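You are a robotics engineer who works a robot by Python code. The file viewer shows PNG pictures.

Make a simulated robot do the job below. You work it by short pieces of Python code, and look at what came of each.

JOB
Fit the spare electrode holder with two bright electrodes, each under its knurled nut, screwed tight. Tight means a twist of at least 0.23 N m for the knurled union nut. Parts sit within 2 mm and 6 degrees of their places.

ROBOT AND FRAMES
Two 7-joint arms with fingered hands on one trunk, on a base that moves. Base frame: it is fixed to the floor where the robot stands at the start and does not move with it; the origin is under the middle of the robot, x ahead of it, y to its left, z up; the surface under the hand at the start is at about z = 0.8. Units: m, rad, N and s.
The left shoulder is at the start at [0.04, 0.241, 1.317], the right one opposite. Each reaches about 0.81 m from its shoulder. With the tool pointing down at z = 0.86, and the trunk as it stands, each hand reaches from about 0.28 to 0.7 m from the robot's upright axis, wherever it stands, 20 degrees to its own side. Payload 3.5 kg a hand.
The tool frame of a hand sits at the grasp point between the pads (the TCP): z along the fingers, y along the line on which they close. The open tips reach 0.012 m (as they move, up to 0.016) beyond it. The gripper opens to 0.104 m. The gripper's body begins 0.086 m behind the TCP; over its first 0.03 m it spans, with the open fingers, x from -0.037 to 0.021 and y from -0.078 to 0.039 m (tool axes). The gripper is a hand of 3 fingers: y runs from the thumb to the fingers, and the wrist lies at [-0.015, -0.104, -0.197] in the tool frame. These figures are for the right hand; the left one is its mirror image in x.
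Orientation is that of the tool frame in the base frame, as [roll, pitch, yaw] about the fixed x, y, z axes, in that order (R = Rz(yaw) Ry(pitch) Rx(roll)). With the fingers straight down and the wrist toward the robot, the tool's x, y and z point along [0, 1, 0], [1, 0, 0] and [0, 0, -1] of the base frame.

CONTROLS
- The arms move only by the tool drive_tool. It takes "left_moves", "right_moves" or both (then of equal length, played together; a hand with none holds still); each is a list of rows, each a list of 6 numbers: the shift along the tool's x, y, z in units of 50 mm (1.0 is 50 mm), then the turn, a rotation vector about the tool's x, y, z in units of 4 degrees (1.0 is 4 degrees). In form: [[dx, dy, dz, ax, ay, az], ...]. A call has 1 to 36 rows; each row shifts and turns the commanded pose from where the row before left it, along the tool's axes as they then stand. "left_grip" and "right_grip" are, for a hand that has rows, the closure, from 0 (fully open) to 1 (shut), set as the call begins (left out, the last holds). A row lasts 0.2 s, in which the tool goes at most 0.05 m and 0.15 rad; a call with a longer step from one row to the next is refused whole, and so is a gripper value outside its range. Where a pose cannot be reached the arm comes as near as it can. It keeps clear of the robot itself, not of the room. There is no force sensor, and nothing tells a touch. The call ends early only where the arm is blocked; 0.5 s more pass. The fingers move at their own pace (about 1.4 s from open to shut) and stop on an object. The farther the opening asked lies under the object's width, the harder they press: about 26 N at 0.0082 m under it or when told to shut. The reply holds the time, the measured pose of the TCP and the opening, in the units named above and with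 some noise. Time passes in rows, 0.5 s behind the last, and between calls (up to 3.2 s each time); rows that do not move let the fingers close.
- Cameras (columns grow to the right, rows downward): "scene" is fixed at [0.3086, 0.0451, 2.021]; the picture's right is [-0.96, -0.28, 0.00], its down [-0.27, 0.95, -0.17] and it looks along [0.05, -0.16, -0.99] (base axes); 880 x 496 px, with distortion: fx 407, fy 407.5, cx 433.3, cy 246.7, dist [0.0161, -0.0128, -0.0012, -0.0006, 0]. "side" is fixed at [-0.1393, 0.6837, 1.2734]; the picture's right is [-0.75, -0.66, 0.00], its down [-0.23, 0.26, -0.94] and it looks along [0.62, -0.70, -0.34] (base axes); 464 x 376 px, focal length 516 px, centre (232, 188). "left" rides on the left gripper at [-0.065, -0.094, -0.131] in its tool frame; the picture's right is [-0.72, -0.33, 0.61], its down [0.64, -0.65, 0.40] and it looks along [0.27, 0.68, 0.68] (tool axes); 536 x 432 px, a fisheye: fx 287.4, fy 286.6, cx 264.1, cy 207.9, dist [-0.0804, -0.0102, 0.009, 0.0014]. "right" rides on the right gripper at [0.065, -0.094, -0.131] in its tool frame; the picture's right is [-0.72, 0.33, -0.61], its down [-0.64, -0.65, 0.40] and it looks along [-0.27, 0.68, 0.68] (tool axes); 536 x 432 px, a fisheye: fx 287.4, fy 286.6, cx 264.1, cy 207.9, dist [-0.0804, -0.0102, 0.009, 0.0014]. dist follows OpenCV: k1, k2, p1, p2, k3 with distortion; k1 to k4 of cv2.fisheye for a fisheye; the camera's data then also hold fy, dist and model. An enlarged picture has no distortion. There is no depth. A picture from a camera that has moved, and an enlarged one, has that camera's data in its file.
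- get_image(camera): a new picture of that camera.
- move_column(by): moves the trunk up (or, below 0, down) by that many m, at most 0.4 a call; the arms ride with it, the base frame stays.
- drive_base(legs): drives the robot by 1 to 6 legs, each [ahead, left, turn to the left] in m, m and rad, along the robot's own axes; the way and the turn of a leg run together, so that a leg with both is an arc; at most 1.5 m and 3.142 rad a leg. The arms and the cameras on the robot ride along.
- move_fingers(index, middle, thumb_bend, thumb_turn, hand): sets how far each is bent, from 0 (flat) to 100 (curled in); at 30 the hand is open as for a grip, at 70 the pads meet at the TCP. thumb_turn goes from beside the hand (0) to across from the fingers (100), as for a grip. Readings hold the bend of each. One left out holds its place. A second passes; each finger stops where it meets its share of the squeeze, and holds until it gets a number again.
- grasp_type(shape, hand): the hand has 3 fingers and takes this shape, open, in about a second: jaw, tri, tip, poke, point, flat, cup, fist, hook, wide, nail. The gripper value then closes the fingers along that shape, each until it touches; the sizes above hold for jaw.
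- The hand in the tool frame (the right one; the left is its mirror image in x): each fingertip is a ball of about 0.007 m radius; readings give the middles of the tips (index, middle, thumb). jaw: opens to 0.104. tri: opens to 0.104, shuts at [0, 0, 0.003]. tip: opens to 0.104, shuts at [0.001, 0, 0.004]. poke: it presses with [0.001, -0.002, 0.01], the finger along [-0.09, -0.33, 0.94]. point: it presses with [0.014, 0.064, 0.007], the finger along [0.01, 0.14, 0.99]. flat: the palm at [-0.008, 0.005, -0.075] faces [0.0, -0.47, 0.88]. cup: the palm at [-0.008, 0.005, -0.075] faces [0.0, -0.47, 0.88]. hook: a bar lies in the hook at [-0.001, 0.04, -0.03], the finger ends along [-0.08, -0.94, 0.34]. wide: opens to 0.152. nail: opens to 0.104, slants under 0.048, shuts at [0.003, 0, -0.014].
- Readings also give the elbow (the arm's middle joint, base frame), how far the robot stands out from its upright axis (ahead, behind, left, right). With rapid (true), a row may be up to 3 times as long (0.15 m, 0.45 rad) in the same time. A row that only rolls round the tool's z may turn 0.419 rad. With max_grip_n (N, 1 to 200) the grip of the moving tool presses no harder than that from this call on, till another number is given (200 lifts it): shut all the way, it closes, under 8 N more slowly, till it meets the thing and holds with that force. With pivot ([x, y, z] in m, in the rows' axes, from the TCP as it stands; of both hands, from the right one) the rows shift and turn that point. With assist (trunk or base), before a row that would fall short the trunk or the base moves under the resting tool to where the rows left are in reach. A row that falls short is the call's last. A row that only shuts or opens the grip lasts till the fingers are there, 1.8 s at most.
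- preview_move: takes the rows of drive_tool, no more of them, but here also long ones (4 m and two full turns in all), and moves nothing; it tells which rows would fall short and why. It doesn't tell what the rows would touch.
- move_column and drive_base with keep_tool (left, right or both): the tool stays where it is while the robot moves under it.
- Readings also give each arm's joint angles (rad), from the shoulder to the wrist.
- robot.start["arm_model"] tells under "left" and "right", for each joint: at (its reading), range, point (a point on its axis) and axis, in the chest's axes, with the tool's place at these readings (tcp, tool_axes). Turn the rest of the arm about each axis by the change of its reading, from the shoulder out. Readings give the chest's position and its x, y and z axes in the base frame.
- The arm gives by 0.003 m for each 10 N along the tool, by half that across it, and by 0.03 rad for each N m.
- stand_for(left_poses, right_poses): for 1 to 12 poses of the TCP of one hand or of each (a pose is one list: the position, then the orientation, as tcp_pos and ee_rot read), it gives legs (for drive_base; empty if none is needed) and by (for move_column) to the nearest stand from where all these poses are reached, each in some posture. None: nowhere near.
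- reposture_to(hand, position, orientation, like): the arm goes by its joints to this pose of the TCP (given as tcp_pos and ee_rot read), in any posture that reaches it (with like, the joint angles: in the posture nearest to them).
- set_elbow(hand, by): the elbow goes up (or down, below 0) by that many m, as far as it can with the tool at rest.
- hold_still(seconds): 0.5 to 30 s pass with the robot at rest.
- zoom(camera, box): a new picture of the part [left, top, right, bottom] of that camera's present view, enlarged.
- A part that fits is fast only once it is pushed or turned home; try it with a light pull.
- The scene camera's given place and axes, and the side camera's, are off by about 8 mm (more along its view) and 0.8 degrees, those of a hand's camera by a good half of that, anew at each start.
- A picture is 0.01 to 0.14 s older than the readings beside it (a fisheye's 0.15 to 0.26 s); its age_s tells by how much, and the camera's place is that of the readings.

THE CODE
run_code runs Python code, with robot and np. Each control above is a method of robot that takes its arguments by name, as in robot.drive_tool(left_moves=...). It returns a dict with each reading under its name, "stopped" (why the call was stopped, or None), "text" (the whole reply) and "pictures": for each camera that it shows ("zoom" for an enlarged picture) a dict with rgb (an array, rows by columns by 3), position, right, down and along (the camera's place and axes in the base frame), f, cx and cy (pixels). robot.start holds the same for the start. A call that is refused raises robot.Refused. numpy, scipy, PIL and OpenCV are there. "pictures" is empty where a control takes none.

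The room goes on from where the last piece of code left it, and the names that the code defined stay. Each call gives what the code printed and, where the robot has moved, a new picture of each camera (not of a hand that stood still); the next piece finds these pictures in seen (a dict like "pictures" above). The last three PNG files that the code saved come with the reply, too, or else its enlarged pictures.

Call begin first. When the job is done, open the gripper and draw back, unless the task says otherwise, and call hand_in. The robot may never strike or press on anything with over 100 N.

Request:
begin()

```text
The code runs in /workdir/runs/start0.
time_s: 0.0
left_tcp_pos: [0.5249, -0.0161, 1.2251]
left_ee_rot: [3.14, 0.001, 1.574]
left_width: 0.1036
left_shape: jaw
left_bend: [30.0, 30.0, 30.0, 97.0]
left_fingertips: [[-0.0063, 0.0576, 0.0036], [0.0114, 0.0588, 0.0041], [0.0003, -0.0585, 0.0021]]
left_joint angles: [1.299, -0.098, -0.75, 1.508, 0.365, -1.997, 0.85]
left_elbow: [0.3288, 0.1931, 1.2417]
right_tcp_pos: [0.3419, -0.3368, 1.0419]
right_ee_rot: [3.141, -0.001, 1.571]
right_width: 0.1033
right_shape: jaw
right_bend: [30.0, 30.0, 30.0, 97.0]
right_fingertips: [[0.0065, 0.0589, 0.0029], [-0.0113, 0.0586, 0.0038], [0.0001, -0.0586, 0.0013]]
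right_joint angles: [-0.222, 0.838, 0.272, 2.491, 0.705, -1.499, 0.504]
right_elbow: [0.0104, -0.4706, 1.1186]
trunk travel left (down, up): [-0.413, 0.341]
robot x, y, heading: [0.0004, -0.0008, -0.001]
stands out: [0.601, 0.24, 0.3, 0.547]
chest position: [0.0194, 0.0006, 1.3192]
chest axes: [[0.9985, 0.0, -0.0552], [0.0, 1.0, 0.0], [0.0552, 0.0, 0.9985]]
at 0 s; pictures: scene, right, left, side
```

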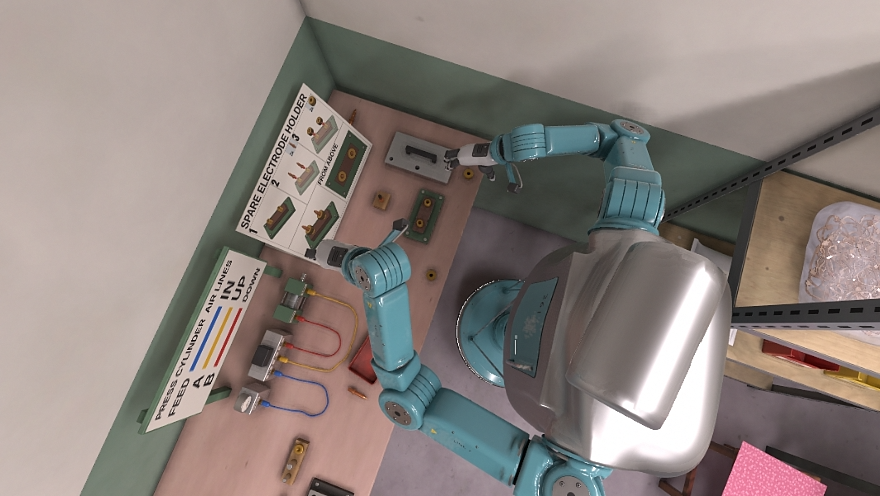

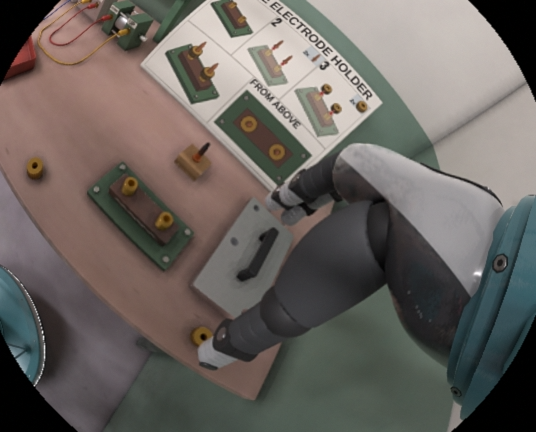

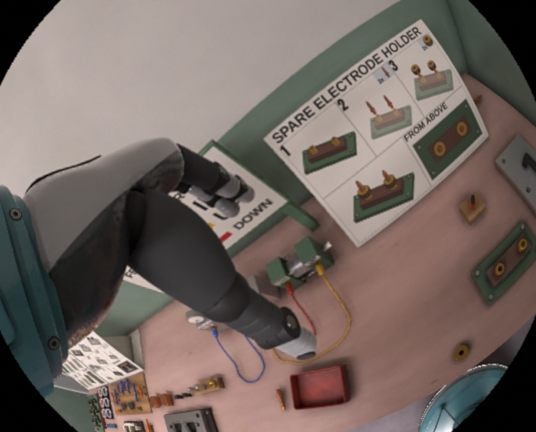

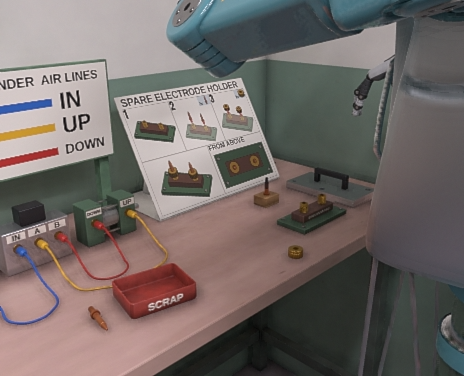

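```python
from PIL import Image
import cv2
def sv(p,name):
    Image.fromarray(p['rgb']).save(name)
print(robot.start.keys())
print({k:(v if k!='rgb' else v.shape) for k,v in robot.start['pictures']['scene'].items()})
r=robot.zoom(camera='side',box=[105,70,285,225]); sv(r['pictures']['zoom'],'z1.png')
r=robot.zoom(camera='scene',box=[320,80,500,300]); sv(r['pictures']['zoom'],'z2.png')
r=robot.zoom(camera='side',box=[240,160,380,270]); sv(r['pictures']['zoom'],'z3.png')
print({k:(v if k!='rgb' else v.shape) for k,v in r['pictures']['zoom'].items()})
```

```text
dict_keys(['stopped', 'text', 'time_s', 'left_tcp_pos', 'left_ee_rot', 'left_width', 'left_shape', 'left_bend', 'left_fingertips', 'left_joint angles', 'left_elbow', 'right_tcp_pos', 'right_ee_rot', 'right_width', 'right_shape', 'right_bend', 'right_fingertips', 'right_joint angles', 'right_elbow', 'trunk travel left (down, up)', 'robot x, y, heading', 'stands out', 'chest position', 'chest axes', 'pictures', 'arm_model'])
{'position': array([0.3086, 0.0451, 2.021 ]), 'right': array([-0.9607, -0.2777,  0.    ]), 'down': array([-0.2739,  0.9474, -0.1657]), 'along': array([ 0.046 , -0.1591, -0.9862]), 'f': 407.0, 'cx': 433.3, 'cy': 246.7, 'fy': 407.5, 'dist': array([ 0.0161, -0.0128, -0.0012, -0.0006,  0.    ]), 'model': 'radial', 'age_s': 0.069, 'rgb': (496, 880, 3)}
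{'position': array([-0.1393,  0.6837,  1.2734]), 'right': array([-0.7503, -0.6611,  0.    ]), 'down': array([-0.2266,  0.2572, -0.9394]), 'along': array([ 0.621 , -0.7048, -0.3428]), 'f': 1711.9, 'cx': -26.5, 'cy': 98.5, 'age_s': 0.069, 'rgb': (376, 464, 3)}
at 0 s; pictures: z1.png, z2.png, z3.png
```

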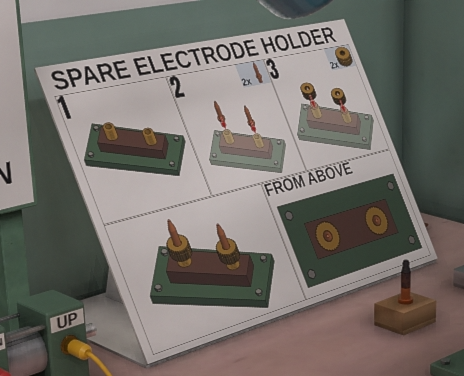

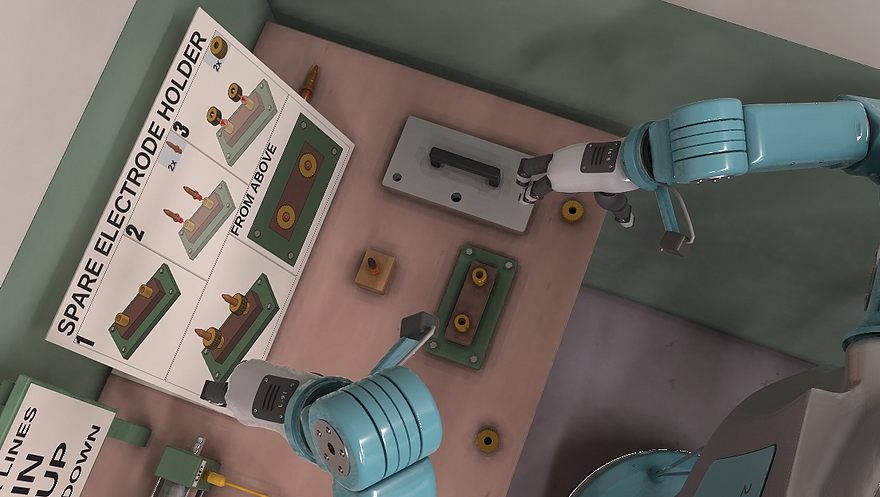

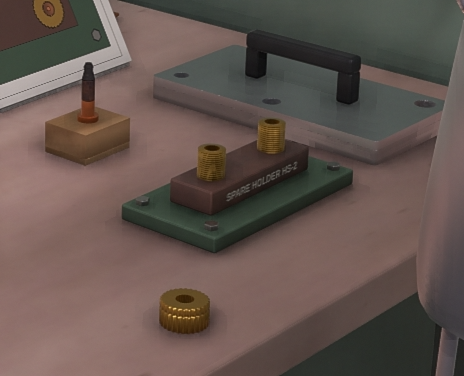

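```python
def Z(cam,box,name):
    r=robot.zoom(camera=cam,box=box); p=r['pictures']['zoom']; sv(p,name); return p
pz1=Z('scene',[320,95,400,145],'z1.png')
pz2=Z('scene',[320,360,400,410],'z2.png')
pz3=Z('side',[70,280,150,345],'z3.png')
```

```text
at 0 s; pictures: z1.png, z2.png, z3.png
```

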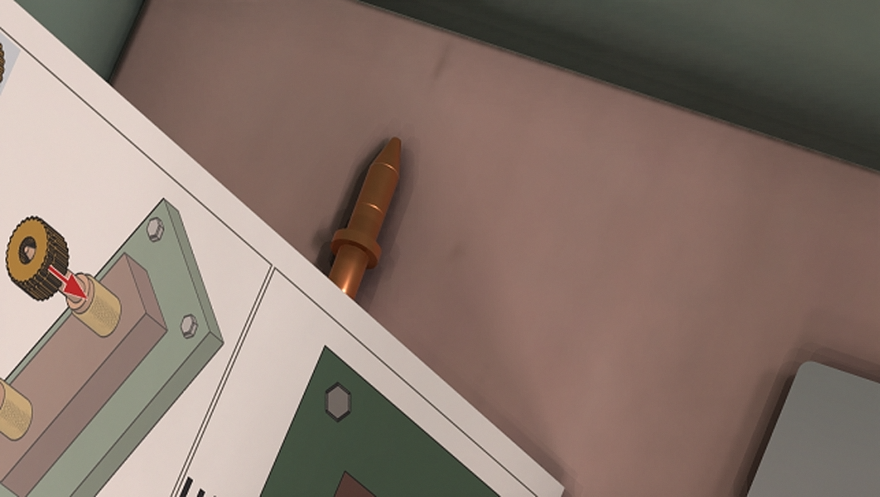

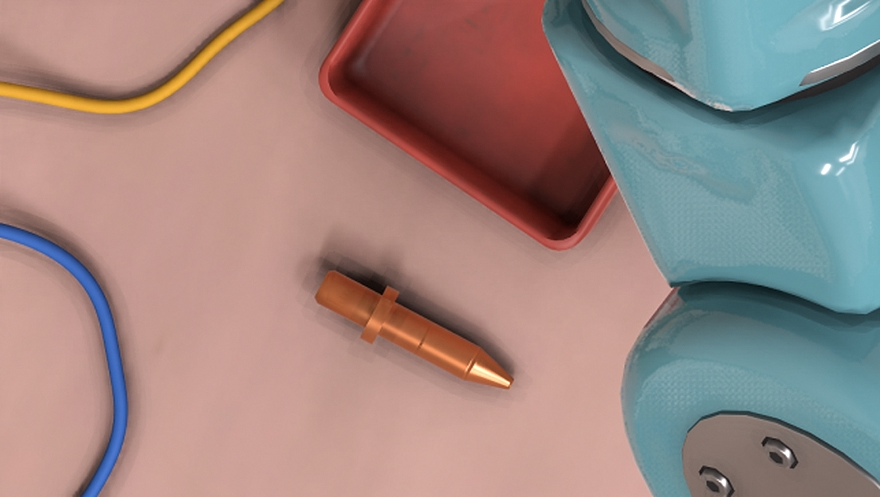

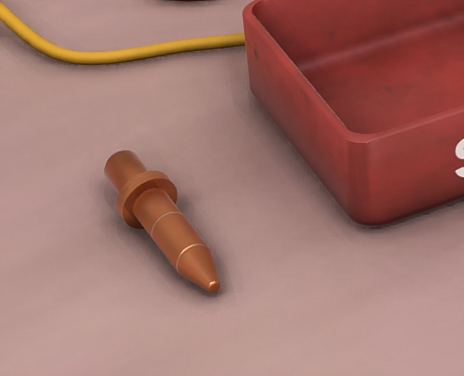

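```python
pz4=Z('side',[165,85,260,150],'z1.png')
pz5=Z('side',[150,150,235,215],'z2.png')
pz6=Z('side',[270,185,350,245],'z3.png')
```

```text
at 0 s; pictures: z1.png, z2.png, z3.png
```

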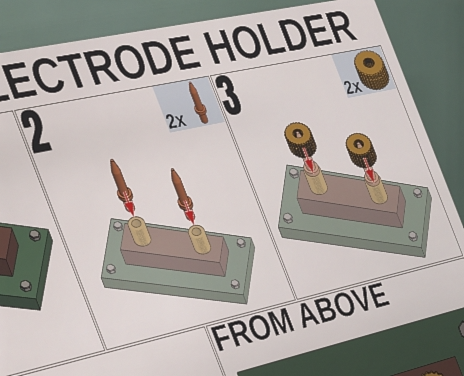

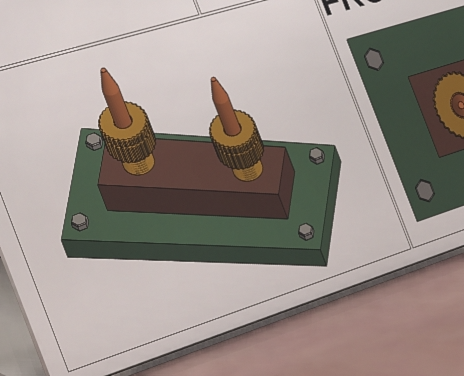

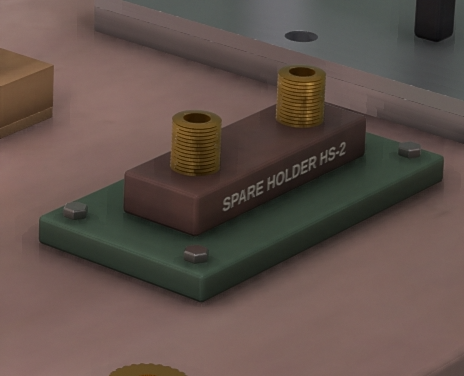

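```python
from scipy.spatial.transform import Rotation as Rot
np.set_printoptions(precision=4,suppress=True,linewidth=160)
def camR(p): 
    M=np.array([p['right'],p['down'],p['along']],float).T
    U,_,Vt=np.linalg.svd(M); return U@Vt
def Kof(p): return np.array([[p['f'],0,p['cx']],[0,p.get('fy',p['f']),p['cy']],[0,0,1.]])
def ray(p,u,v):
    pt=np.array([[[u,v]]],float)
    m=p.get('model',None)
    if m is None or 'dist' not in p: x=(u-p['cx'])/p['f']; y=(v-p['cy'])/p.get('fy',p['f'])
    elif m=='radial': x,y=cv2.undistortPoints(pt,Kof(p),np.array(p['dist'],float))[0,0]
    else: x,y=cv2.fisheye.undistortPoints(pt,Kof(p),np.array(p['dist'],float)[:4])[0,0]
    d=camR(p)@np.array([x,y,1.]); return np.array(p['position'],float),d/np.linalg.norm(d)
def proj(p,X):
    X=np.atleast_2d(np.array(X,float)); Xc=(X-np.array(p['position']))@camR(p)
    m=p.get('model',None)
    if m is None or 'dist' not in p: uv=np.c_[p['f']*Xc[:,0]/Xc[:,2]+p['cx'],p.get('fy',p['f'])*Xc[:,1]/Xc[:,2]+p['cy']]
    elif m=='radial': uv=cv2.projectPoints(Xc.reshape(-1,1,3),np.zeros(3),np.zeros(3),Kof(p),np.array(p['dist'],float))[0].reshape(-1,2)
    else: uv=cv2.fisheye.projectPoints(Xc.reshape(-1,1,3),np.zeros(3),np.zeros(3),Kof(p),np.array(p['dist'],float)[:4])[0].reshape(-1,2)
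    return uv if len(uv)>1 else uv[0]
def onz(p,u,v,z):
    o,d=ray(p,u,v); return o+d*(z-o[2])/d[2]
def tri(obs):
    A=np.zeros((3,3));b=np.zeros(3);rs=[ray(*o) for o in obs]
    for o,d in rs:
        M=np.eye(3)-np.outer(d,d);A+=M;b+=M@o
    X=np.linalg.solve(A,b)
    return X,[float(np.linalg.norm(np.cross(X-o,d))) for o,d in rs]
print('e1 tip',tri([(pz2,512,382),(pz3,214,286)]))
print('e1 end',tri([(pz2,323,286),(pz3,120,160)]))
pz7=Z('scene',[400,180,460,250],'z1.png')
pz8=Z('scene',[440,150,500,195],'z2.png')
pz9=Z('scene',[400,255,460,295],'z3.png')
print(robot.start['arm_model'])
```

```text
e1 tip (array([0.4245, 0.3206, 0.8153]), [0.0018379669532648463, 0.0018379669532647938])
e1 end (array([0.4829, 0.3089, 0.8219]), [0.001364765623576168, 0.001364765623575953])
{'left': {'at': [1.29852, -0.09721, -0.75136, 1.50727, 0.36425, -1.99648, 0.8498], 'range': [[-1.15192, 2.96706], [-0.40143, 2.56563], [-2.56563, 2.56563], [0.03491, 2.51327], [-2.86234, 2.86234], [-2.00713, 2.00713], [-3.00197, 3.00197]], 'point': [[0.02, 0.1735, 0.0], [0.02, 0.2405, 0.0], [0.1067, 0.2317, -0.0242], [0.3129, 0.1917, -0.06], [0.3574, 0.1292, -0.0063], [0.394, -0.0003, 0.1268], [0.4295, -0.0003, 0.0848]], 'axis': [[0.0, -1.0, 0.0], [0.2689, 0.0, 0.9632], [-0.9586, 0.0971, 0.2676], [-0.2519, -0.7273, -0.6384], [-0.1933, 0.6842, -0.7032], [-0.5732, -0.6604, -0.485], [-0.6453, -0.0008, 0.7639]], 'slides': [False, False, False, False, False, False, False], 'tcp': [0.5093, -0.0152, -0.0643], 'tool_axes': [[-0.0009, 1.0, 0.0003], [0.9984, 0.0009, 0.0557], [0.0557, 0.0004, -0.9984]]}, 'right': {'at': [-0.22218, 0.83811, 0.2714, 2.49041, 0.70441, -1.49889, 0.50405], 'range': [[-1.15192, 2.96706], [-0.40143, 2.56563], [-2.56563, 2.56563], [0.03491, 2.51327], [-2.86234, 2.86234], [-2.00713, 2.00713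], [-3.00197, 3.00197]], 'point': [[0.02, -0.1735, 0.0], [0.02, -0.2405, 0.0], [0.0067, -0.3078, -0.059], [0.0038, -0.4699, -0.1973], [0.0873, -0.4439, -0.1638], [0.2223, -0.3526, -0.0676], [0.2578, -0.3526, -0.1097]], 'axis': [[0.0, -1.0, 0.0], [-0.9754, 0.0, 0.2204], [-0.1475, -0.7433, -0.6525], [-0.1037, -0.6444, 0.7576], [0.7135, 0.4825, 0.5081], [0.3697, -0.8752, 0.3119], [0.6449, 0.0001, -0.7643]], 'slides': [False, False, False, False, False, False, False], 'tcp': [0.3375, -0.3375, -0.2588], 'tool_axes': [[-0.0007, 1.0, -0.0005], [0.9985, 0.0008, 0.0551], [0.0551, -0.0005, -0.9985]]}}
at 0 s; pictures: z1.png, z2.png, z3.png
```

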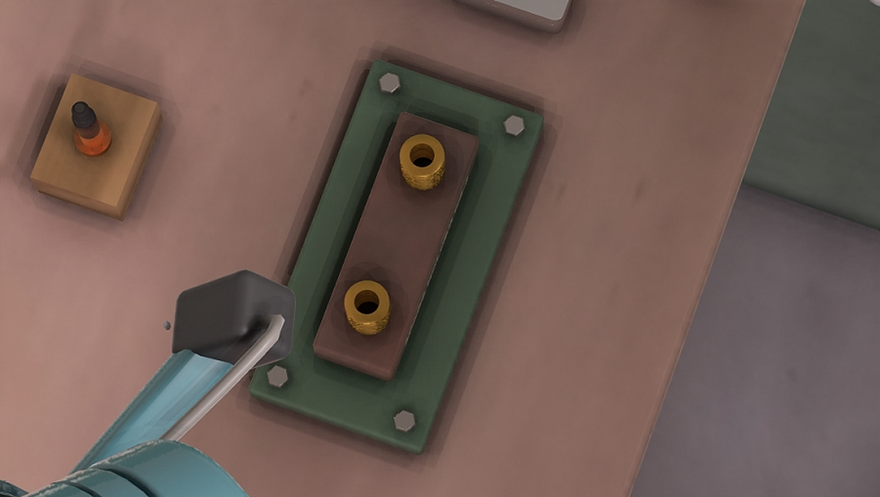

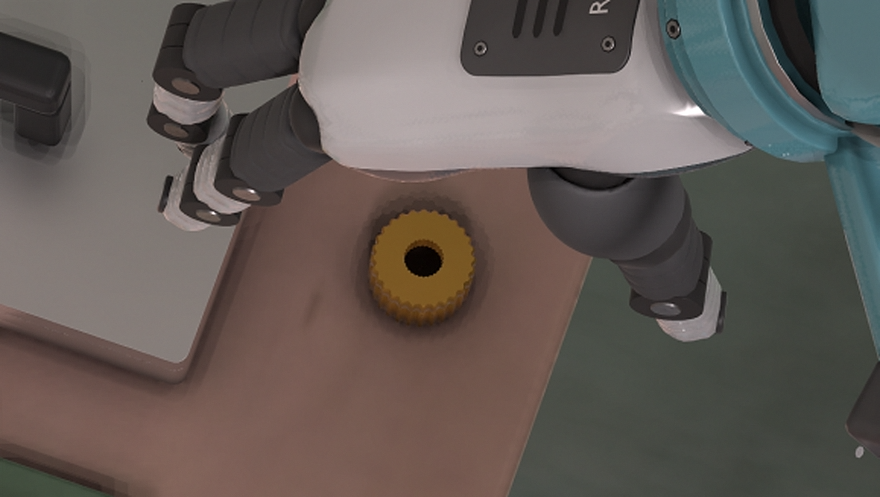

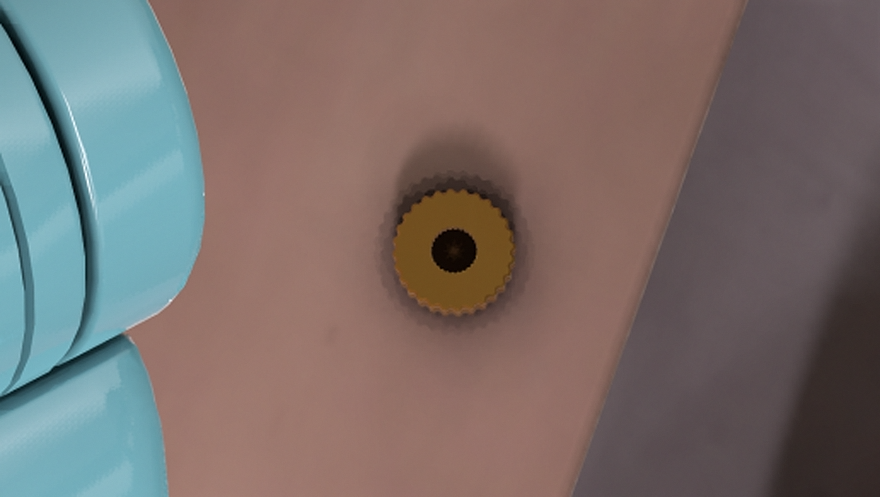

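```python
print('sockL',tri([(pz7,367,297),(pz6,196,118)]))
print('sockR',tri([(pz7,422,155),(pz6,301,72)]))
print('bolt',tri([(pz7,404,421),(pz6,196,252)]), tri([(pz7,277,376),(pz6,76,208)]),tri([(pz7,514,125),(pz6,410,148)]))
pz10=Z('side',[275,235,320,270],'z1.png')
print('nutL',onz(pz9,454,251,0.83),'dia',np.linalg.norm(onz(pz9,393,251,0.83)-onz(pz9,515,251,0.83)),'hole',np.linalg.norm(onz(pz9,431,251,0.83)-onz(pz9,477,251,0.83)))
print('nutR',onz(pz8,423,258,0.83))
print('e2 tip',onz(pz1,396,140,0.82),'collar',onz(pz1,356,245,0.82))
print('e1',onz(pz2,512,382,.82),onz(pz2,380,315,.82),onz(pz2,323,286,.82))
print('sock outer',np.linalg.norm(onz(pz7,344,297,0.86)-onz(pz7,390,297,0.86)),'inner',np.linalg.norm(onz(pz7,355,297,0.86)-onz(pz7,379,297,0.86)))
S=robot.start['pictures']['scene']
for n,(u,v,z) in dict(sheet_corner=(372,144,.82),sheet_top=(304,84,1.0),bench_c1=(335,90,.81),bench_c2=(490,140,.81),edge=(372,494,.81),block=(382,200,.83)).items(): print(n,onz(S,u,v,z))
```

```text
sockL (array([ 0.4252, -0.1989,  0.8612]), [0.005038764028058319, 0.005038764028058408])
sockR (array([ 0.4201, -0.2627,  0.8627]), [0.00479290968965589, 0.004792909689655746])
bolt (array([ 0.3979, -0.1597,  0.8281]), [0.004267900783120277, 0.004267900783120326]) (array([ 0.4542, -0.1634,  0.8279]), [0.004026933414653481, 0.0040269334146534885]) (array([ 0.3891, -0.2954,  0.8295]), [0.004453198534790992, 0.004453198534790999])
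nutL [ 0.3467 -0.0639  0.83  ] dia 0.028755279028907812 hole 0.010842154387948822
nutR [ 0.3239 -0.3949  0.83  ]
e2 tip [ 0.7229 -0.5036  0.82  ] collar [ 0.7241 -0.4661  0.82  ]
e1 [0.4228 0.3181 0.82  ] [0.4643 0.3112 0.82  ] [0.4822 0.3082 0.82  ]
sock outer 0.0188737676707925 inner 0.009847183132587372
sheet_corner [ 0.6382 -0.407   0.82  ]
sheet_top [ 0.8171 -0.4514  1.    ]
bench_c1 [ 0.8097 -0.552   0.81  ]
bench_c2 [ 0.2879 -0.5268  0.81  ]
edge [0.3356 0.5535 0.81  ]
block [ 0.5528 -0.2413  0.83  ]
at 0 s; pictures: z1.png
```

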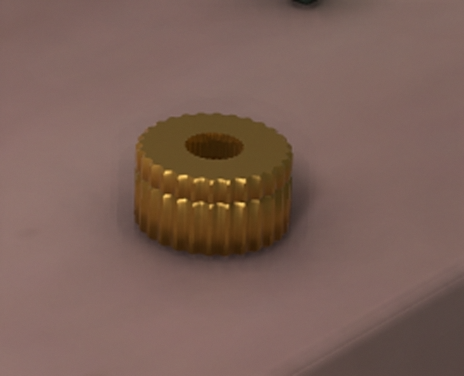

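```python
import time
ST={'r':robot.start}
def Rof(rpy): return Rot.from_euler('xyz',rpy).as_matrix()
def rpy(R): return Rot.from_matrix(R).as_euler('xyz').tolist()
def pose(h,r=None):
    r=r or ST['r']; return np.array(r[h+'_tcp_pos'],float),Rof(r[h+'_ee_rot'])
def Rz(d): return Rot.from_euler('z',d,degrees=True).as_matrix()
def Rx(d): return Rot.from_euler('x',d,degrees=True).as_matrix()
def Ry(d): return Rot.from_euler('y',d,degrees=True).as_matrix()
R0=np.array([[0,1,0],[1,0,0],[0,0,-1.]]).T
def Rdown(yaw): return Rz(yaw)@R0   # yaw: direction of tool y (thumb->fingers) from base x
def Rshake(h,yaw): # yaw: direction of tool z
    z=np.array([1.,0,0]); x=np.array([0,0,1.]) if h=='right' else np.array([0,0,-1.])
    return Rz(yaw)@np.array([x,np.cross(z,x),z]).T
def mkrows(p0,Ra,p1,Rb,step=0.03,astep=6,n=None):
    rv=Rot.from_matrix(Ra.T@Rb).as_rotvec()
    if n is None: n=max(1,int(np.ceil(np.linalg.norm(p1-p0)/step-1e-9)),int(np.ceil(np.degrees(np.linalg.norm(rv))/astep-1e-9)))
    rows=[];R=Ra.copy();dR=Rot.from_rotvec(rv/n).as_matrix()
    for i in range(n):
        rows.append(list(R.T@(p1-p0)/n/0.05)+list(np.degrees(rv/n)/4)); R=R@dR
    return [[float(x) for x in r] for r in rows]
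def P(p,R): return [float(x) for x in p]+rpy(R)
def sf(h,poses):
    r=robot.stand_for(**{h+'_poses':[P(*q) for q in poses]}); return r['text']
print('e2',sf('right',[([0.724,-0.485,0.812],Rdown(0))]))
print('e1 L',sf('left',[([0.45,0.31,0.812],Rdown(-100))]))
for y in (0,20,45,60):
    print('shakeR',y,sf('right',[([0.425,-0.2,0.867],Rshake('right',y))]),'|',sf('right',[([0.42,-0.263,0.867],Rshake('right',y))]))
for y in (-30,-45,-60,-75):
    print('shakeL',y,sf('left',[([0.425,-0.2,0.867],Rshake('left',y))]))
for y in (-60,-30,0,30,60,90,120):
    print('down R',y,sf('right',[([0.425,-0.2,0.86],Rdown(y))]))
```

```text
e2 legs: [[0.075, -0.075, 0.0]]
by: -0.3
e1 L legs: []
by: -0.2
code6:26: UserWarning: Gimbal lock detected. Setting third angle to zero since it is not possible to uniquely determine all angles.
  r=robot.stand_for(**{h+'_poses':[P(*q) for q in poses]}); return r['text']
shakeR 0 legs: []
by: -0.1 | legs: []
by: -0.1
shakeR 20 legs: []
by: -0.1 | legs: []
by: -0.1
shakeR 45 legs: []
by: -0.1 | legs: []
by: -0.1
shakeR 60 legs: []
by: -0.1 | legs: []
by: -0.1
shakeL -30 legs: [[0.075, -0.15, 0.0]]
by: -0.1
shakeL -45 legs: [[0.0, -0.075, 0.0], [0.0, 0.0, -0.262]]
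by: -0.1
shakeL -60 legs: [[0.0, -0.15, 0.0]]
by: -0.1
shakeL -75 legs: [[0.0, -0.075, 0.0]]
by: -0.1
down R -60 legs: []
by: 0.0
down R -30 legs: []
by: 0.0
down R 0 legs: []
by: 0.0
down R 30 legs: []
by: 0.0
down R 60 legs: []
by: 0.0
down R 90 legs: []
by: -0.1
down R 120 legs: []
by: -0.1
at 0 s; pictures: scene, side
```

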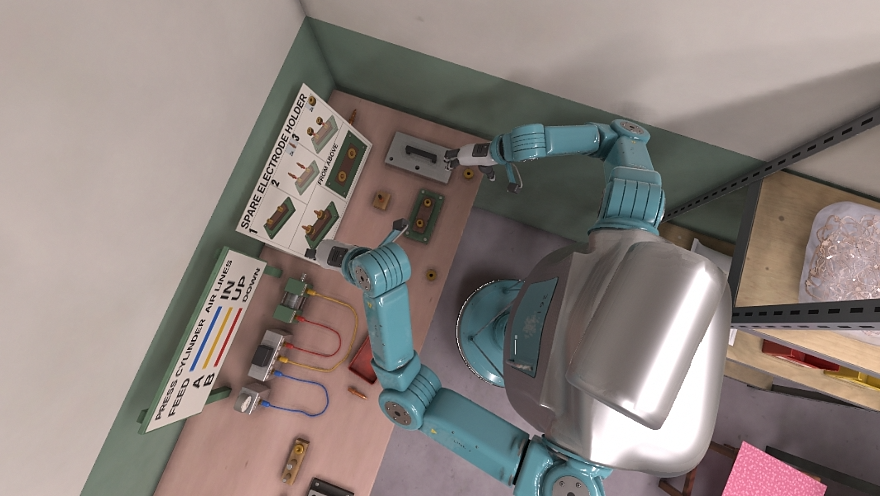

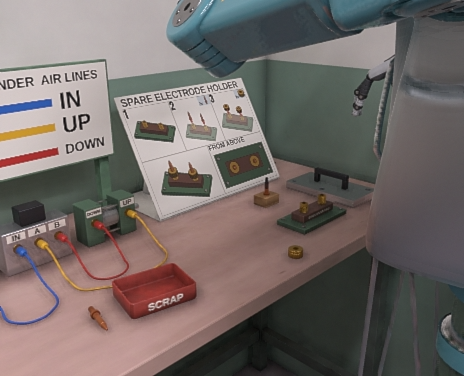

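```python
import warnings; warnings.filterwarnings('ignore')
for uv in [(472,207),(585,246)]: print('wall foot',onz(S,*uv,0.0))
CMD={h:pose(h) for h in ('left','right')}
def upd(r):
    ST['r']=r
    if r.get('stopped'): print('STOPPED:',r['stopped'])
    return r
def err(h,p=None,R=None):
    pm,Rm=pose(h); 
    if p is None: p,R=CMD[h]
    return (pm-p)*1000,np.degrees(Rot.from_matrix(Rm@R.T).as_rotvec())
def go(h,p,R=None,step=0.03,astep=6,n=None,grip=None,quiet=False,pad=0,**kw):
    p0,Ra=CMD[h]; p=np.array(p,float); R=Ra if R is None else R
    rows=mkrows(p0,Ra,p,R,step,astep,n)+[[0.]*6]*pad
    a={h+'_moves':rows}
    if grip is not None: a[h+'_grip']=grip
    r=upd(robot.drive_tool(**a,**kw)); CMD[h]=(p,R)
    e=err(h)
    if not quiet: print(h,'at',np.array(r[h+'_tcp_pos']),'err mm',e[0].round(1),'deg',e[1].round(1),'w',r[h+'_width'],'t',r['time_s'])
    return r
def prev(h,p,R,**kw):
    p0,Ra=CMD[h]; rows=mkrows(p0,Ra,np.array(p,float),R,**kw)
    return robot.preview_move(**{h+'_moves':rows})['text']
r=go('left',[0.47,0.22,1.2],Rdown(0))
r=go('right',[0.42,-0.27,0.97],Rdown(0))
print(r['text'])
print(r['pictures'].keys())
```

```text
wall foot [ 0.2697 -0.5336  0.    ]
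wall foot [-0.3292 -0.496   0.    ]
left at [0.4716 0.2212 1.2002] err mm [1.6 1.2 0.2] deg [-0.1 -0.2  0.1] w 0.1036 t 2.4
right at [ 0.4199 -0.2706  0.9685] err mm [-0.1 -0.6 -1.5] deg [ 0.1 -0.   0.1] w 0.1033 t 3.9
time_s: 3.9
left_tcp_pos: [0.4714, 0.2208, 1.2005]
left_ee_rot: [3.14, 0.001, 1.572]
left_width: 0.1036
left_shape: jaw
left_bend: [30.0, 30.0, 30.0, 97.0]
left_fingertips: [[-0.0063, 0.0576, 0.0036], [0.0114, 0.0588, 0.0041], [0.0003, -0.0585, 0.0021]]
left_joint angles: [1.353, 0.88, -0.942, 2.112, 1.033, -1.712, 1.011]
left_elbow: [0.2475, 0.4586, 1.2773]
right_tcp_pos: [0.4199, -0.2706, 0.9685]
right_ee_rot: [3.141, -0.001, 1.573]
right_width: 0.1033
right_shape: jaw
right_bend: [30.0, 30.0, 30.0, 97.0]
right_fingertips: [[0.0065, 0.0589, 0.0029], [-0.0113, 0.0586, 0.0038], [0.0001, -0.0586, 0.0013]]
right_joint angles: [0.131, 0.644, -0.251, 2.189, 0.367, -1.431, 0.539]
right_elbow: [0.0851, -0.4143, 1.0751]
right joints allow a turn about the tool's z of: [1.396, -3.84]
trunk travel left (down, up): [-0.413, 0.341]
robot x, y, heading: [0.0004, -0.0008, -0.001]
stands out: [0.547, 0.24, 0.531, 0.49]
chest position: [0.0191, 0.0004, 1.3192]
chest axes: [[0.9985, 0.0, -0.055], [0.0, 1.0, 0.0001], [0.055, -0.0001, 0.9985]]
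dict_keys([])
at 4 s; pictures: scene, right, left, side
```

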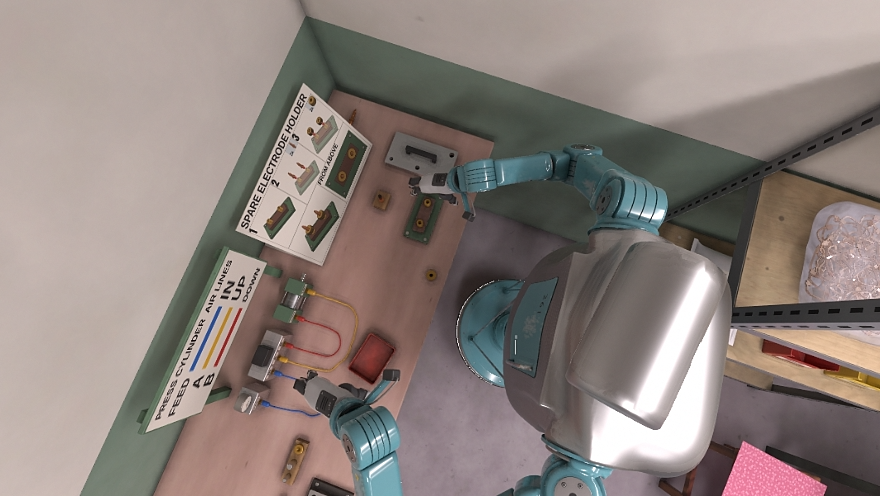

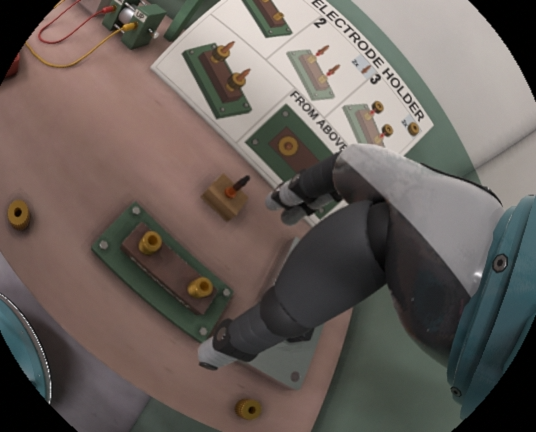

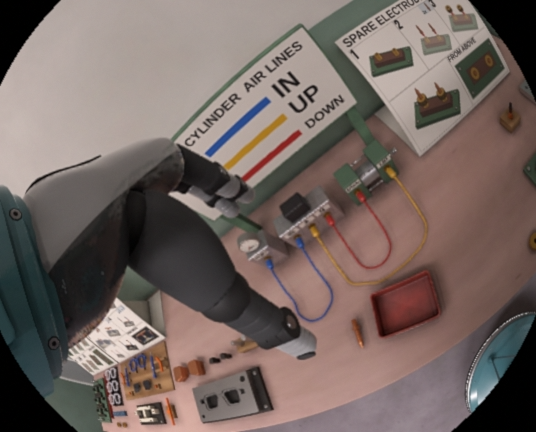

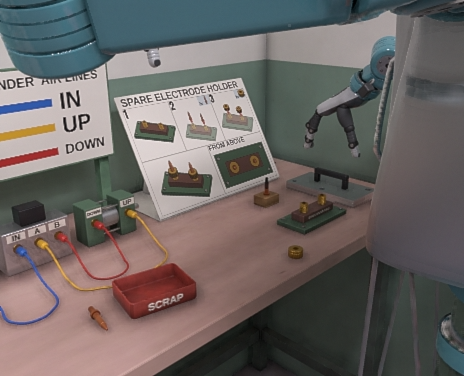

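```python
p=robot.get_image(camera='right')['pictures']['right']
print({k:v for k,v in p.items() if k!='rgb'})
q=Z('right',[80,190,250,350],'z1.png'); print({k:v for k,v in q.items() if k!='rgb'})
q2=Z('right',[110,205,190,275],'z2.png'); print({k:v for k,v in q2.items() if k!='rgb'})
L=[]
for i in range(5):
    r=robot.hold_still(seconds=0.5); L.append(list(r['right_tcp_pos'])+list(r['right_ee_rot']))
print(np.array(L))
for i in range(3):
    r=robot.get_image(camera='right'); print(r['pictures']['right']['position'],r['pictures']['right']['along'],[k for k in r.keys()][:6])
SD=robot.start['pictures']['side']
print('corner',tri([(S,308,17),(SD,267,62)]))
```

```text
{'position': array([ 0.3272, -0.2057,  1.1   ]), 'right': array([ 0.3276, -0.717 ,  0.6152]), 'down': array([-0.6507, -0.6434, -0.4033]), 'along': array([ 0.6851, -0.2682, -0.6774]), 'f': 287.4, 'cx': 264.1, 'cy': 207.9, 'fy': 286.6, 'dist': array([-0.0804, -0.0102,  0.009 ,  0.0014]), 'model': 'fisheye', 'age_s': 0.235}
{'position': array([ 0.3272, -0.2057,  1.1   ]), 'right': array([ 0.3276, -0.717 ,  0.6152]), 'down': array([-0.6507, -0.6434, -0.4033]), 'along': array([ 0.6851, -0.2682, -0.6774]), 'f': 612.6, 'cx': 565.9, 'cy': 72.3, 'age_s': 0.235}
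{'position': array([ 0.3272, -0.2057,  1.1   ]), 'right': array([ 0.3276, -0.717 ,  0.6152]), 'down': array([-0.6507, -0.6434, -0.4033]), 'along': array([ 0.6851, -0.2682, -0.6774]), 'f': 1462.8, 'cx': 923.6, 'cy': 75.0, 'age_s': 0.235}
[[ 0.4199 -0.2708  0.9686  3.141  -0.001   1.571 ]
 [ 0.4198 -0.2708  0.9685  3.141  -0.001   1.571 ]
 [ 0.4198 -0.2709  0.9685  3.141  -0.001   1.571 ]
 [ 0.4199 -0.2708  0.9686  3.141  -0.001   1.571 ]
 [ 0.4198 -0.2708  0.9685  3.141  -0.001   1.571 ]]
[ 0.3271 -0.2059  1.1   ] [ 0.6852 -0.2682 -0.6772] ['stopped', 'text', 'taken', 'pictures']
[ 0.3271 -0.2059  1.1   ] [ 0.6852 -0.2682 -0.6772] ['stopped', 'text', 'taken', 'pictures']
[ 0.3271 -0.2059  1.1   ] [ 0.6852 -0.2682 -0.6772] ['stopped', 'text', 'taken', 'pictures']
corner (array([ 0.8231, -0.5762,  1.0975]), [0.006054378573383506, 0.006054378573383386])
at 6 s; pictures: scene, side, z1.png, z2.png
```

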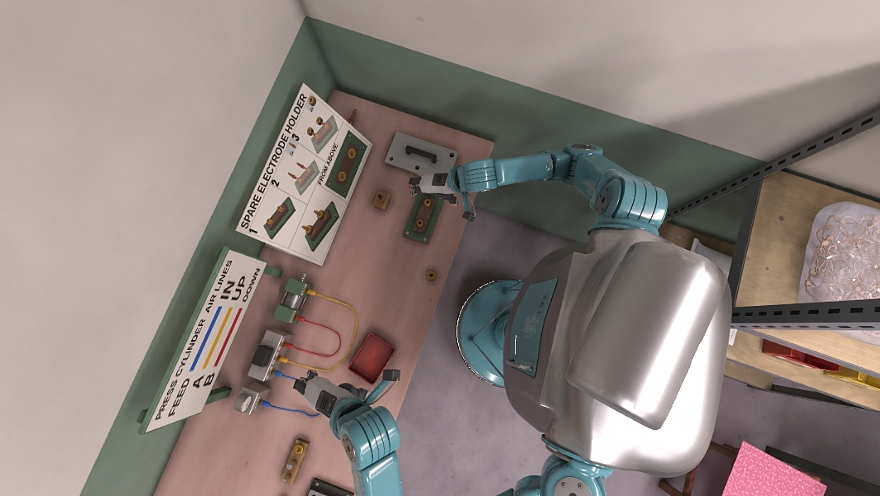

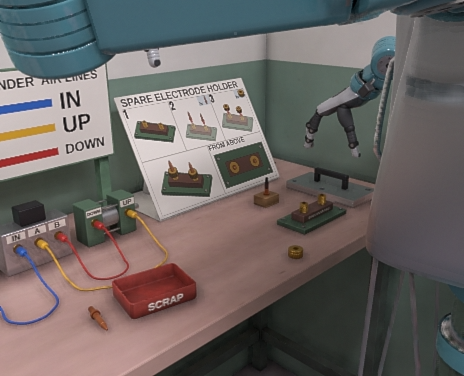

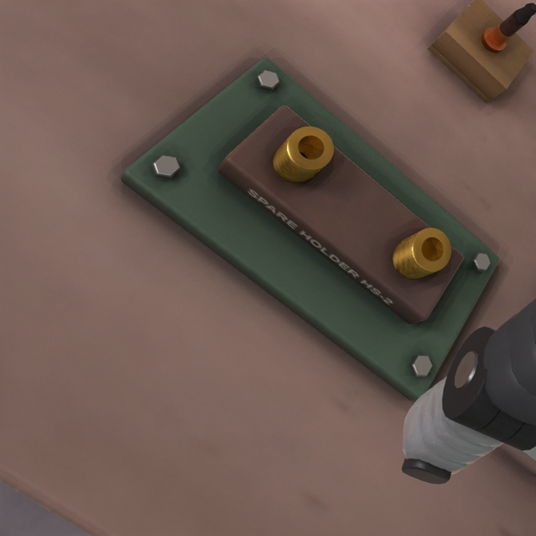

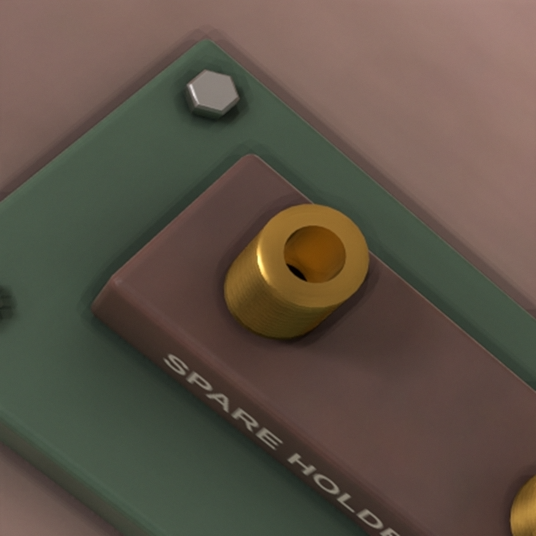

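```python
print('wall top line',onz(S,767,162,1.0975),onz(S,540,90,1.0975))
DEL={c:np.zeros(6) for c in ('scene','side','left','right')}   # camera-frame corrections
def fix(p,cam,d=None):
    d=DEL[cam] if d is None else d
    R=camR(p); q=dict(p); q['position']=np.array(p['position'])+R@d[:3]
    R2=R@Rot.from_rotvec(d[3:]).as_matrix(); q['right'],q['down'],q['along']=R2.T; return q
SIZE={'scene':(880,496),'side':(464,376),'left':(536,432),'right':(536,432)}
def img(cam): return robot.get_image(camera=cam)['pictures'][cam]
def zat(cam,X,half,base=None,name=None):
    base=base or img(cam); b=fix(base,cam)
    X=np.array(X,float); v=X-b['position']
    if v@b['along']<0.02: return None
    u,w=proj(b,X); hp=half/np.linalg.norm(v)*b['f']; W,H=SIZE[cam]
    if u<3 or w<3 or u>W-3 or w>H-3: return None
    box=[max(0,u-hp),max(0,w-hp),min(W,u+hp),min(H,w+hp)]
    try: p=robot.zoom(camera=cam,box=[int(round(x)) for x in box])['pictures']['zoom']
    except robot.Refused as e: print('zoom refused',e); return None
    if name: sv(p,name)
    return p
def seg(rgb,kind):
    a=cv2.GaussianBlur(rgb,(0,0),1.0).astype(float)+1; r,g,b=a[...,0],a[...,1],a[...,2]
    if kind=='y': return (b/g<0.62)&(g/r>0.55)&(r>g)
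    if kind=='b': return (r/g>0.93)&(b/g>0.85)
    if kind=='c': return (b/r<0.5)&(g/r<0.62)
def blob(p,kind,near):
    m=seg(p['rgb'],kind).astype(np.uint8); m=cv2.morphologyEx(m,cv2.MORPH_OPEN,np.ones((3,3),np.uint8)); m=cv2.morphologyEx(m,cv2.MORPH_CLOSE,np.ones((5,5),np.uint8))
    cs,_=cv2.findContours(m,cv2.RETR_EXTERNAL,cv2.CHAIN_APPROX_NONE); best=None; H,W=m.shape
    for c in cs:
        if cv2.contourArea(c)<60: continue
        x,y,w,h=cv2.boundingRect(c)
        if x<=0 or y<=0 or x+w>=W or y+h>=H: continue
        hl=cv2.convexHull(c); M=cv2.moments(hl); ce=np.array([M['m10'],M['m01']])/M['m00']; d=np.linalg.norm(ce-near)/np.sqrt(M['m00'])
        if best is None or d<best[0]: best=(d,ce,hl,M['m00'],cv2.contourArea(c))
    return best
PT={'sL':[0.425,-0.198,0.838],'sR':[0.42,-0.262,0.838],'nL':[0.347,-0.064,0.81],'nR':[0.324,-0.395,0.81],
    'b1':[0.398,-0.16,0.813],'b2':[0.454,-0.163,0.813],'b3':[0.389,-0.295,0.813],'b4':[0.445,-0.298,0.813]}
OBS=[]
def sheet(tiles,name,cols=4,s=220):
    if not tiles: return
    rows=(len(tiles)+cols-1)//cols; im=np.zeros((rows*s,cols*s,3),np.uint8)
    for i,t in enumerate(tiles):
        k=s/max(t.shape[:2]); t=cv2.resize(t,None,fx=k,fy=k,interpolation=cv2.INTER_AREA)[:s,:s]
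        im[i//cols*s:i//cols*s+t.shape[0],i%cols*s:i%cols*s+t.shape[1]]=t
    Image.fromarray(im).save(name)
def collect(cam,names=None,half=0.03):
    base=img(cam); tiles=[]
    for n in names or PT:
        p=zat(cam,PT[n],half if n[0]!='b' else half*0.7,base)
        if p is None: continue
        b=blob(p,'b' if n[0]=='b' else 'y',proj(fix(p,cam),PT[n])); t=p['rgb'].copy()
        if b is not None:
            cv2.drawContours(t,[b[2]],-1,(0,255,255),2); cv2.circle(t,tuple(int(x) for x in b[1]),3,(255,0,0),-1)
            OBS.append(dict(cam=cam,n=n,p={k:v for k,v in p.items() if k!='rgb'},uv=b[1],area=b[3],ok=True,hull=b[2][:,0,:]))
            cv2.putText(t,f'{len(OBS)-1} {n}',(5,45),0,1.6,(255,255,255),3)
        tiles.append(t)
    return tiles
t0=time.time()
sheet(collect('right'),'z1.png'); sheet(collect('side',half=0.04),'z2.png'); sheet(collect('scene',half=0.04),'z3.png'); print(time.time()-t0)
```

```text
wall top line [-0.353  -0.5186  1.0975] [ 0.2083 -0.5499  1.0975]
43.46851563453674
at 6 s; pictures: z1.png, z2.png, z3.png
```

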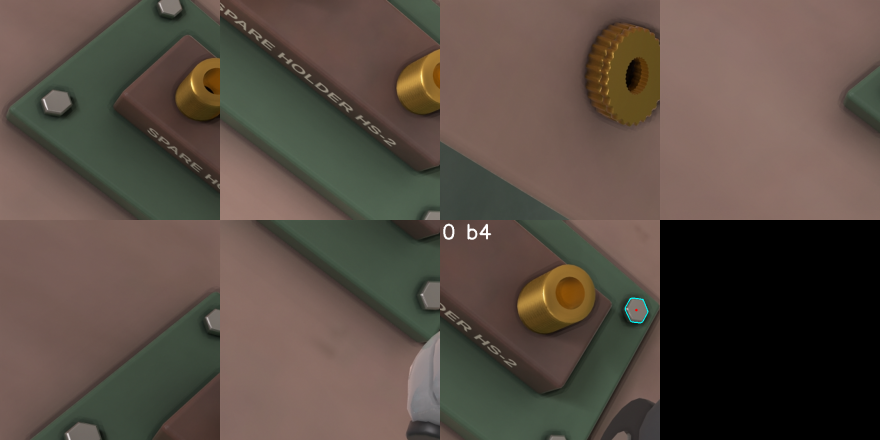

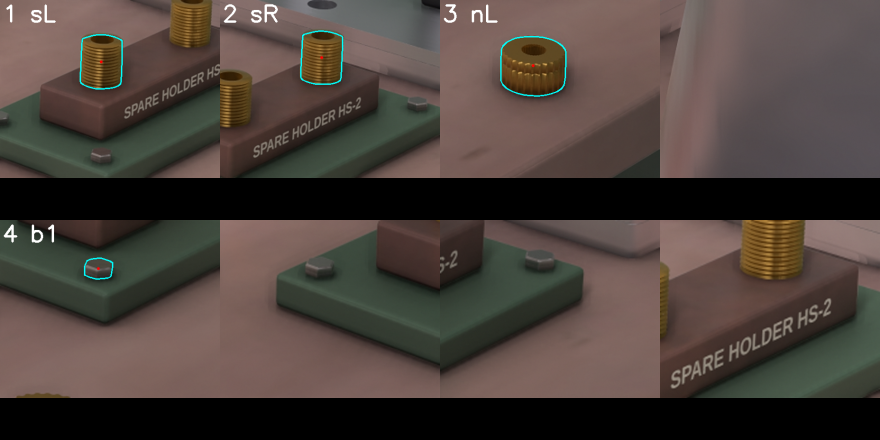

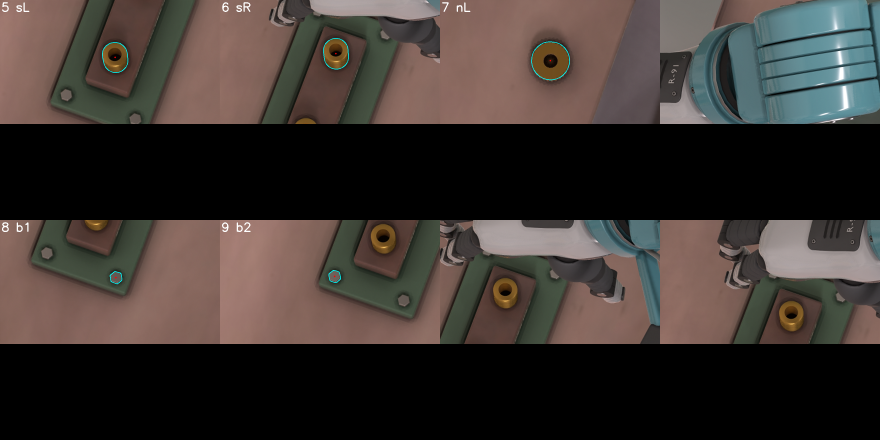

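```python
print(tri([(q,311,145),(pz6,196,118)]),tri([(q,311,145),(pz7,367,297)]))
print(tri([(q,430,247),(pz6,301,72)]),tri([(q,430,247),(pz7,422,155)]))
print(tri([(q,166,166),(pz6,196,252)]),tri([(q,166,166),(pz7,404,421)]))
for z in (0.85,0.86,0.87): print(onz(q,311,145,z),onz(q,430,247,z),np.linalg.norm(onz(q,311,145,z)-onz(q,430,247,z)))
```

```text
(array([ 0.4452, -0.218 ,  0.8511]), [0.0015436513429707556, 0.001543651342970684]) (array([ 0.4227, -0.2058,  0.8902]), [0.010838027814628403, 0.01083802781462836])
(array([ 0.4399, -0.2842,  0.852 ]), [0.0012400254384416628, 0.0012400254384416927]) (array([ 0.4102, -0.2563,  0.9195]), [0.006037736013236278, 0.006037736013236187])
(array([ 0.4184, -0.181 ,  0.8155]), [0.0015416354673799893, 0.0015416354673799069]) (array([ 0.4045, -0.1721,  0.8292]), [0.014259534517817005, 0.01425953451781697])
[ 0.4473 -0.2175  0.85  ] [ 0.4421 -0.2845  0.85  ] 0.0671906122619199
[ 0.4425 -0.217   0.86  ] [ 0.4375 -0.2813  0.86  ] 0.06450298777144309
[ 0.4377 -0.2165  0.87  ] [ 0.4329 -0.2782  0.87  ] 0.061815363280966304
at 6 s; pictures: none, as the robot has not moved
```

```python
sh=np.array([0.020,-0.020,0.004])
for n in PT: PT[n]=np.array(PT[n])+sh
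OBS[0]['ok']=False
def collect2(cam,names,half=0.085,X=None,tol=1.2,base=None):
    X=np.mean([PT[n] for n in names],0) if X is None else X
    p=zat(cam,X,half,base)
    if p is None: return []
    t=p['rgb'].copy()
    for n in names:
        b=blob(p,'b' if n[0]=='b' else 'y',proj(fix(p,cam),PT[n]))
        if b is None or b[0]>tol or b[4]/b[3]<0.85: continue
        cv2.drawContours(t,[b[2]],-1,(0,255,255),1); cv2.circle(t,tuple(int(x) for x in b[1]),2,(255,0,0),-1)
        OBS.append(dict(cam=cam,n=n,p={k:v for k,v in p.items() if k!='rgb'},uv=b[1],area=b[3],ok=True,hull=b[2][:,0,:]))
        cv2.putText(t,f'{len(OBS)-1}{n}',(int(b[1][0])+12,int(b[1][1])-12),0,0.7,(255,255,255),2)
    return [t]
HOLD=['sL','sR','b1','b2','b3','b4']
tiles=collect2('right',HOLD)+collect2('right',['nR'],0.04)
for pos,yaw in [([0.45,-0.25,0.92],0),([0.46,-0.25,0.93],40),([0.43,-0.27,0.93],-40)]:
    r=go('right',pos,Rdown(yaw),pad=2); print(r['stands out'],r['right_elbow'])
    tiles+=collect2('right',HOLD)
    if yaw<=0: tiles+=collect2('right',['nL'],0.04)
sheet(tiles,'z1.png',cols=3,s=400)
```

```text
right at [ 0.4502 -0.2512  0.9188] err mm [ 0.2 -1.2 -1.2] deg [0.1 0.1 0. ] w 0.1033 t 7.5
[0.547, 0.24, 0.531, 0.461] [0.1015, -0.3882, 1.0583]
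right at [ 0.4592 -0.2507  0.9293] err mm [-0.8 -0.7 -0.7] deg [ 0.2 -0.1  0. ] w 0.1033 t 9.4
[0.547, 0.24, 0.531, 0.515] [0.1331, -0.4399, 1.1104]
right at [ 0.4309 -0.2703  0.9287] err mm [ 0.9 -0.3 -1.3] deg [-0.2 -0.1  0. ] w 0.1033 t 12.8
[0.547, 0.24, 0.531, 0.393] [0.1016, -0.3264, 1.0357]
at 13 s; pictures: scene, right, side, z1.png
```

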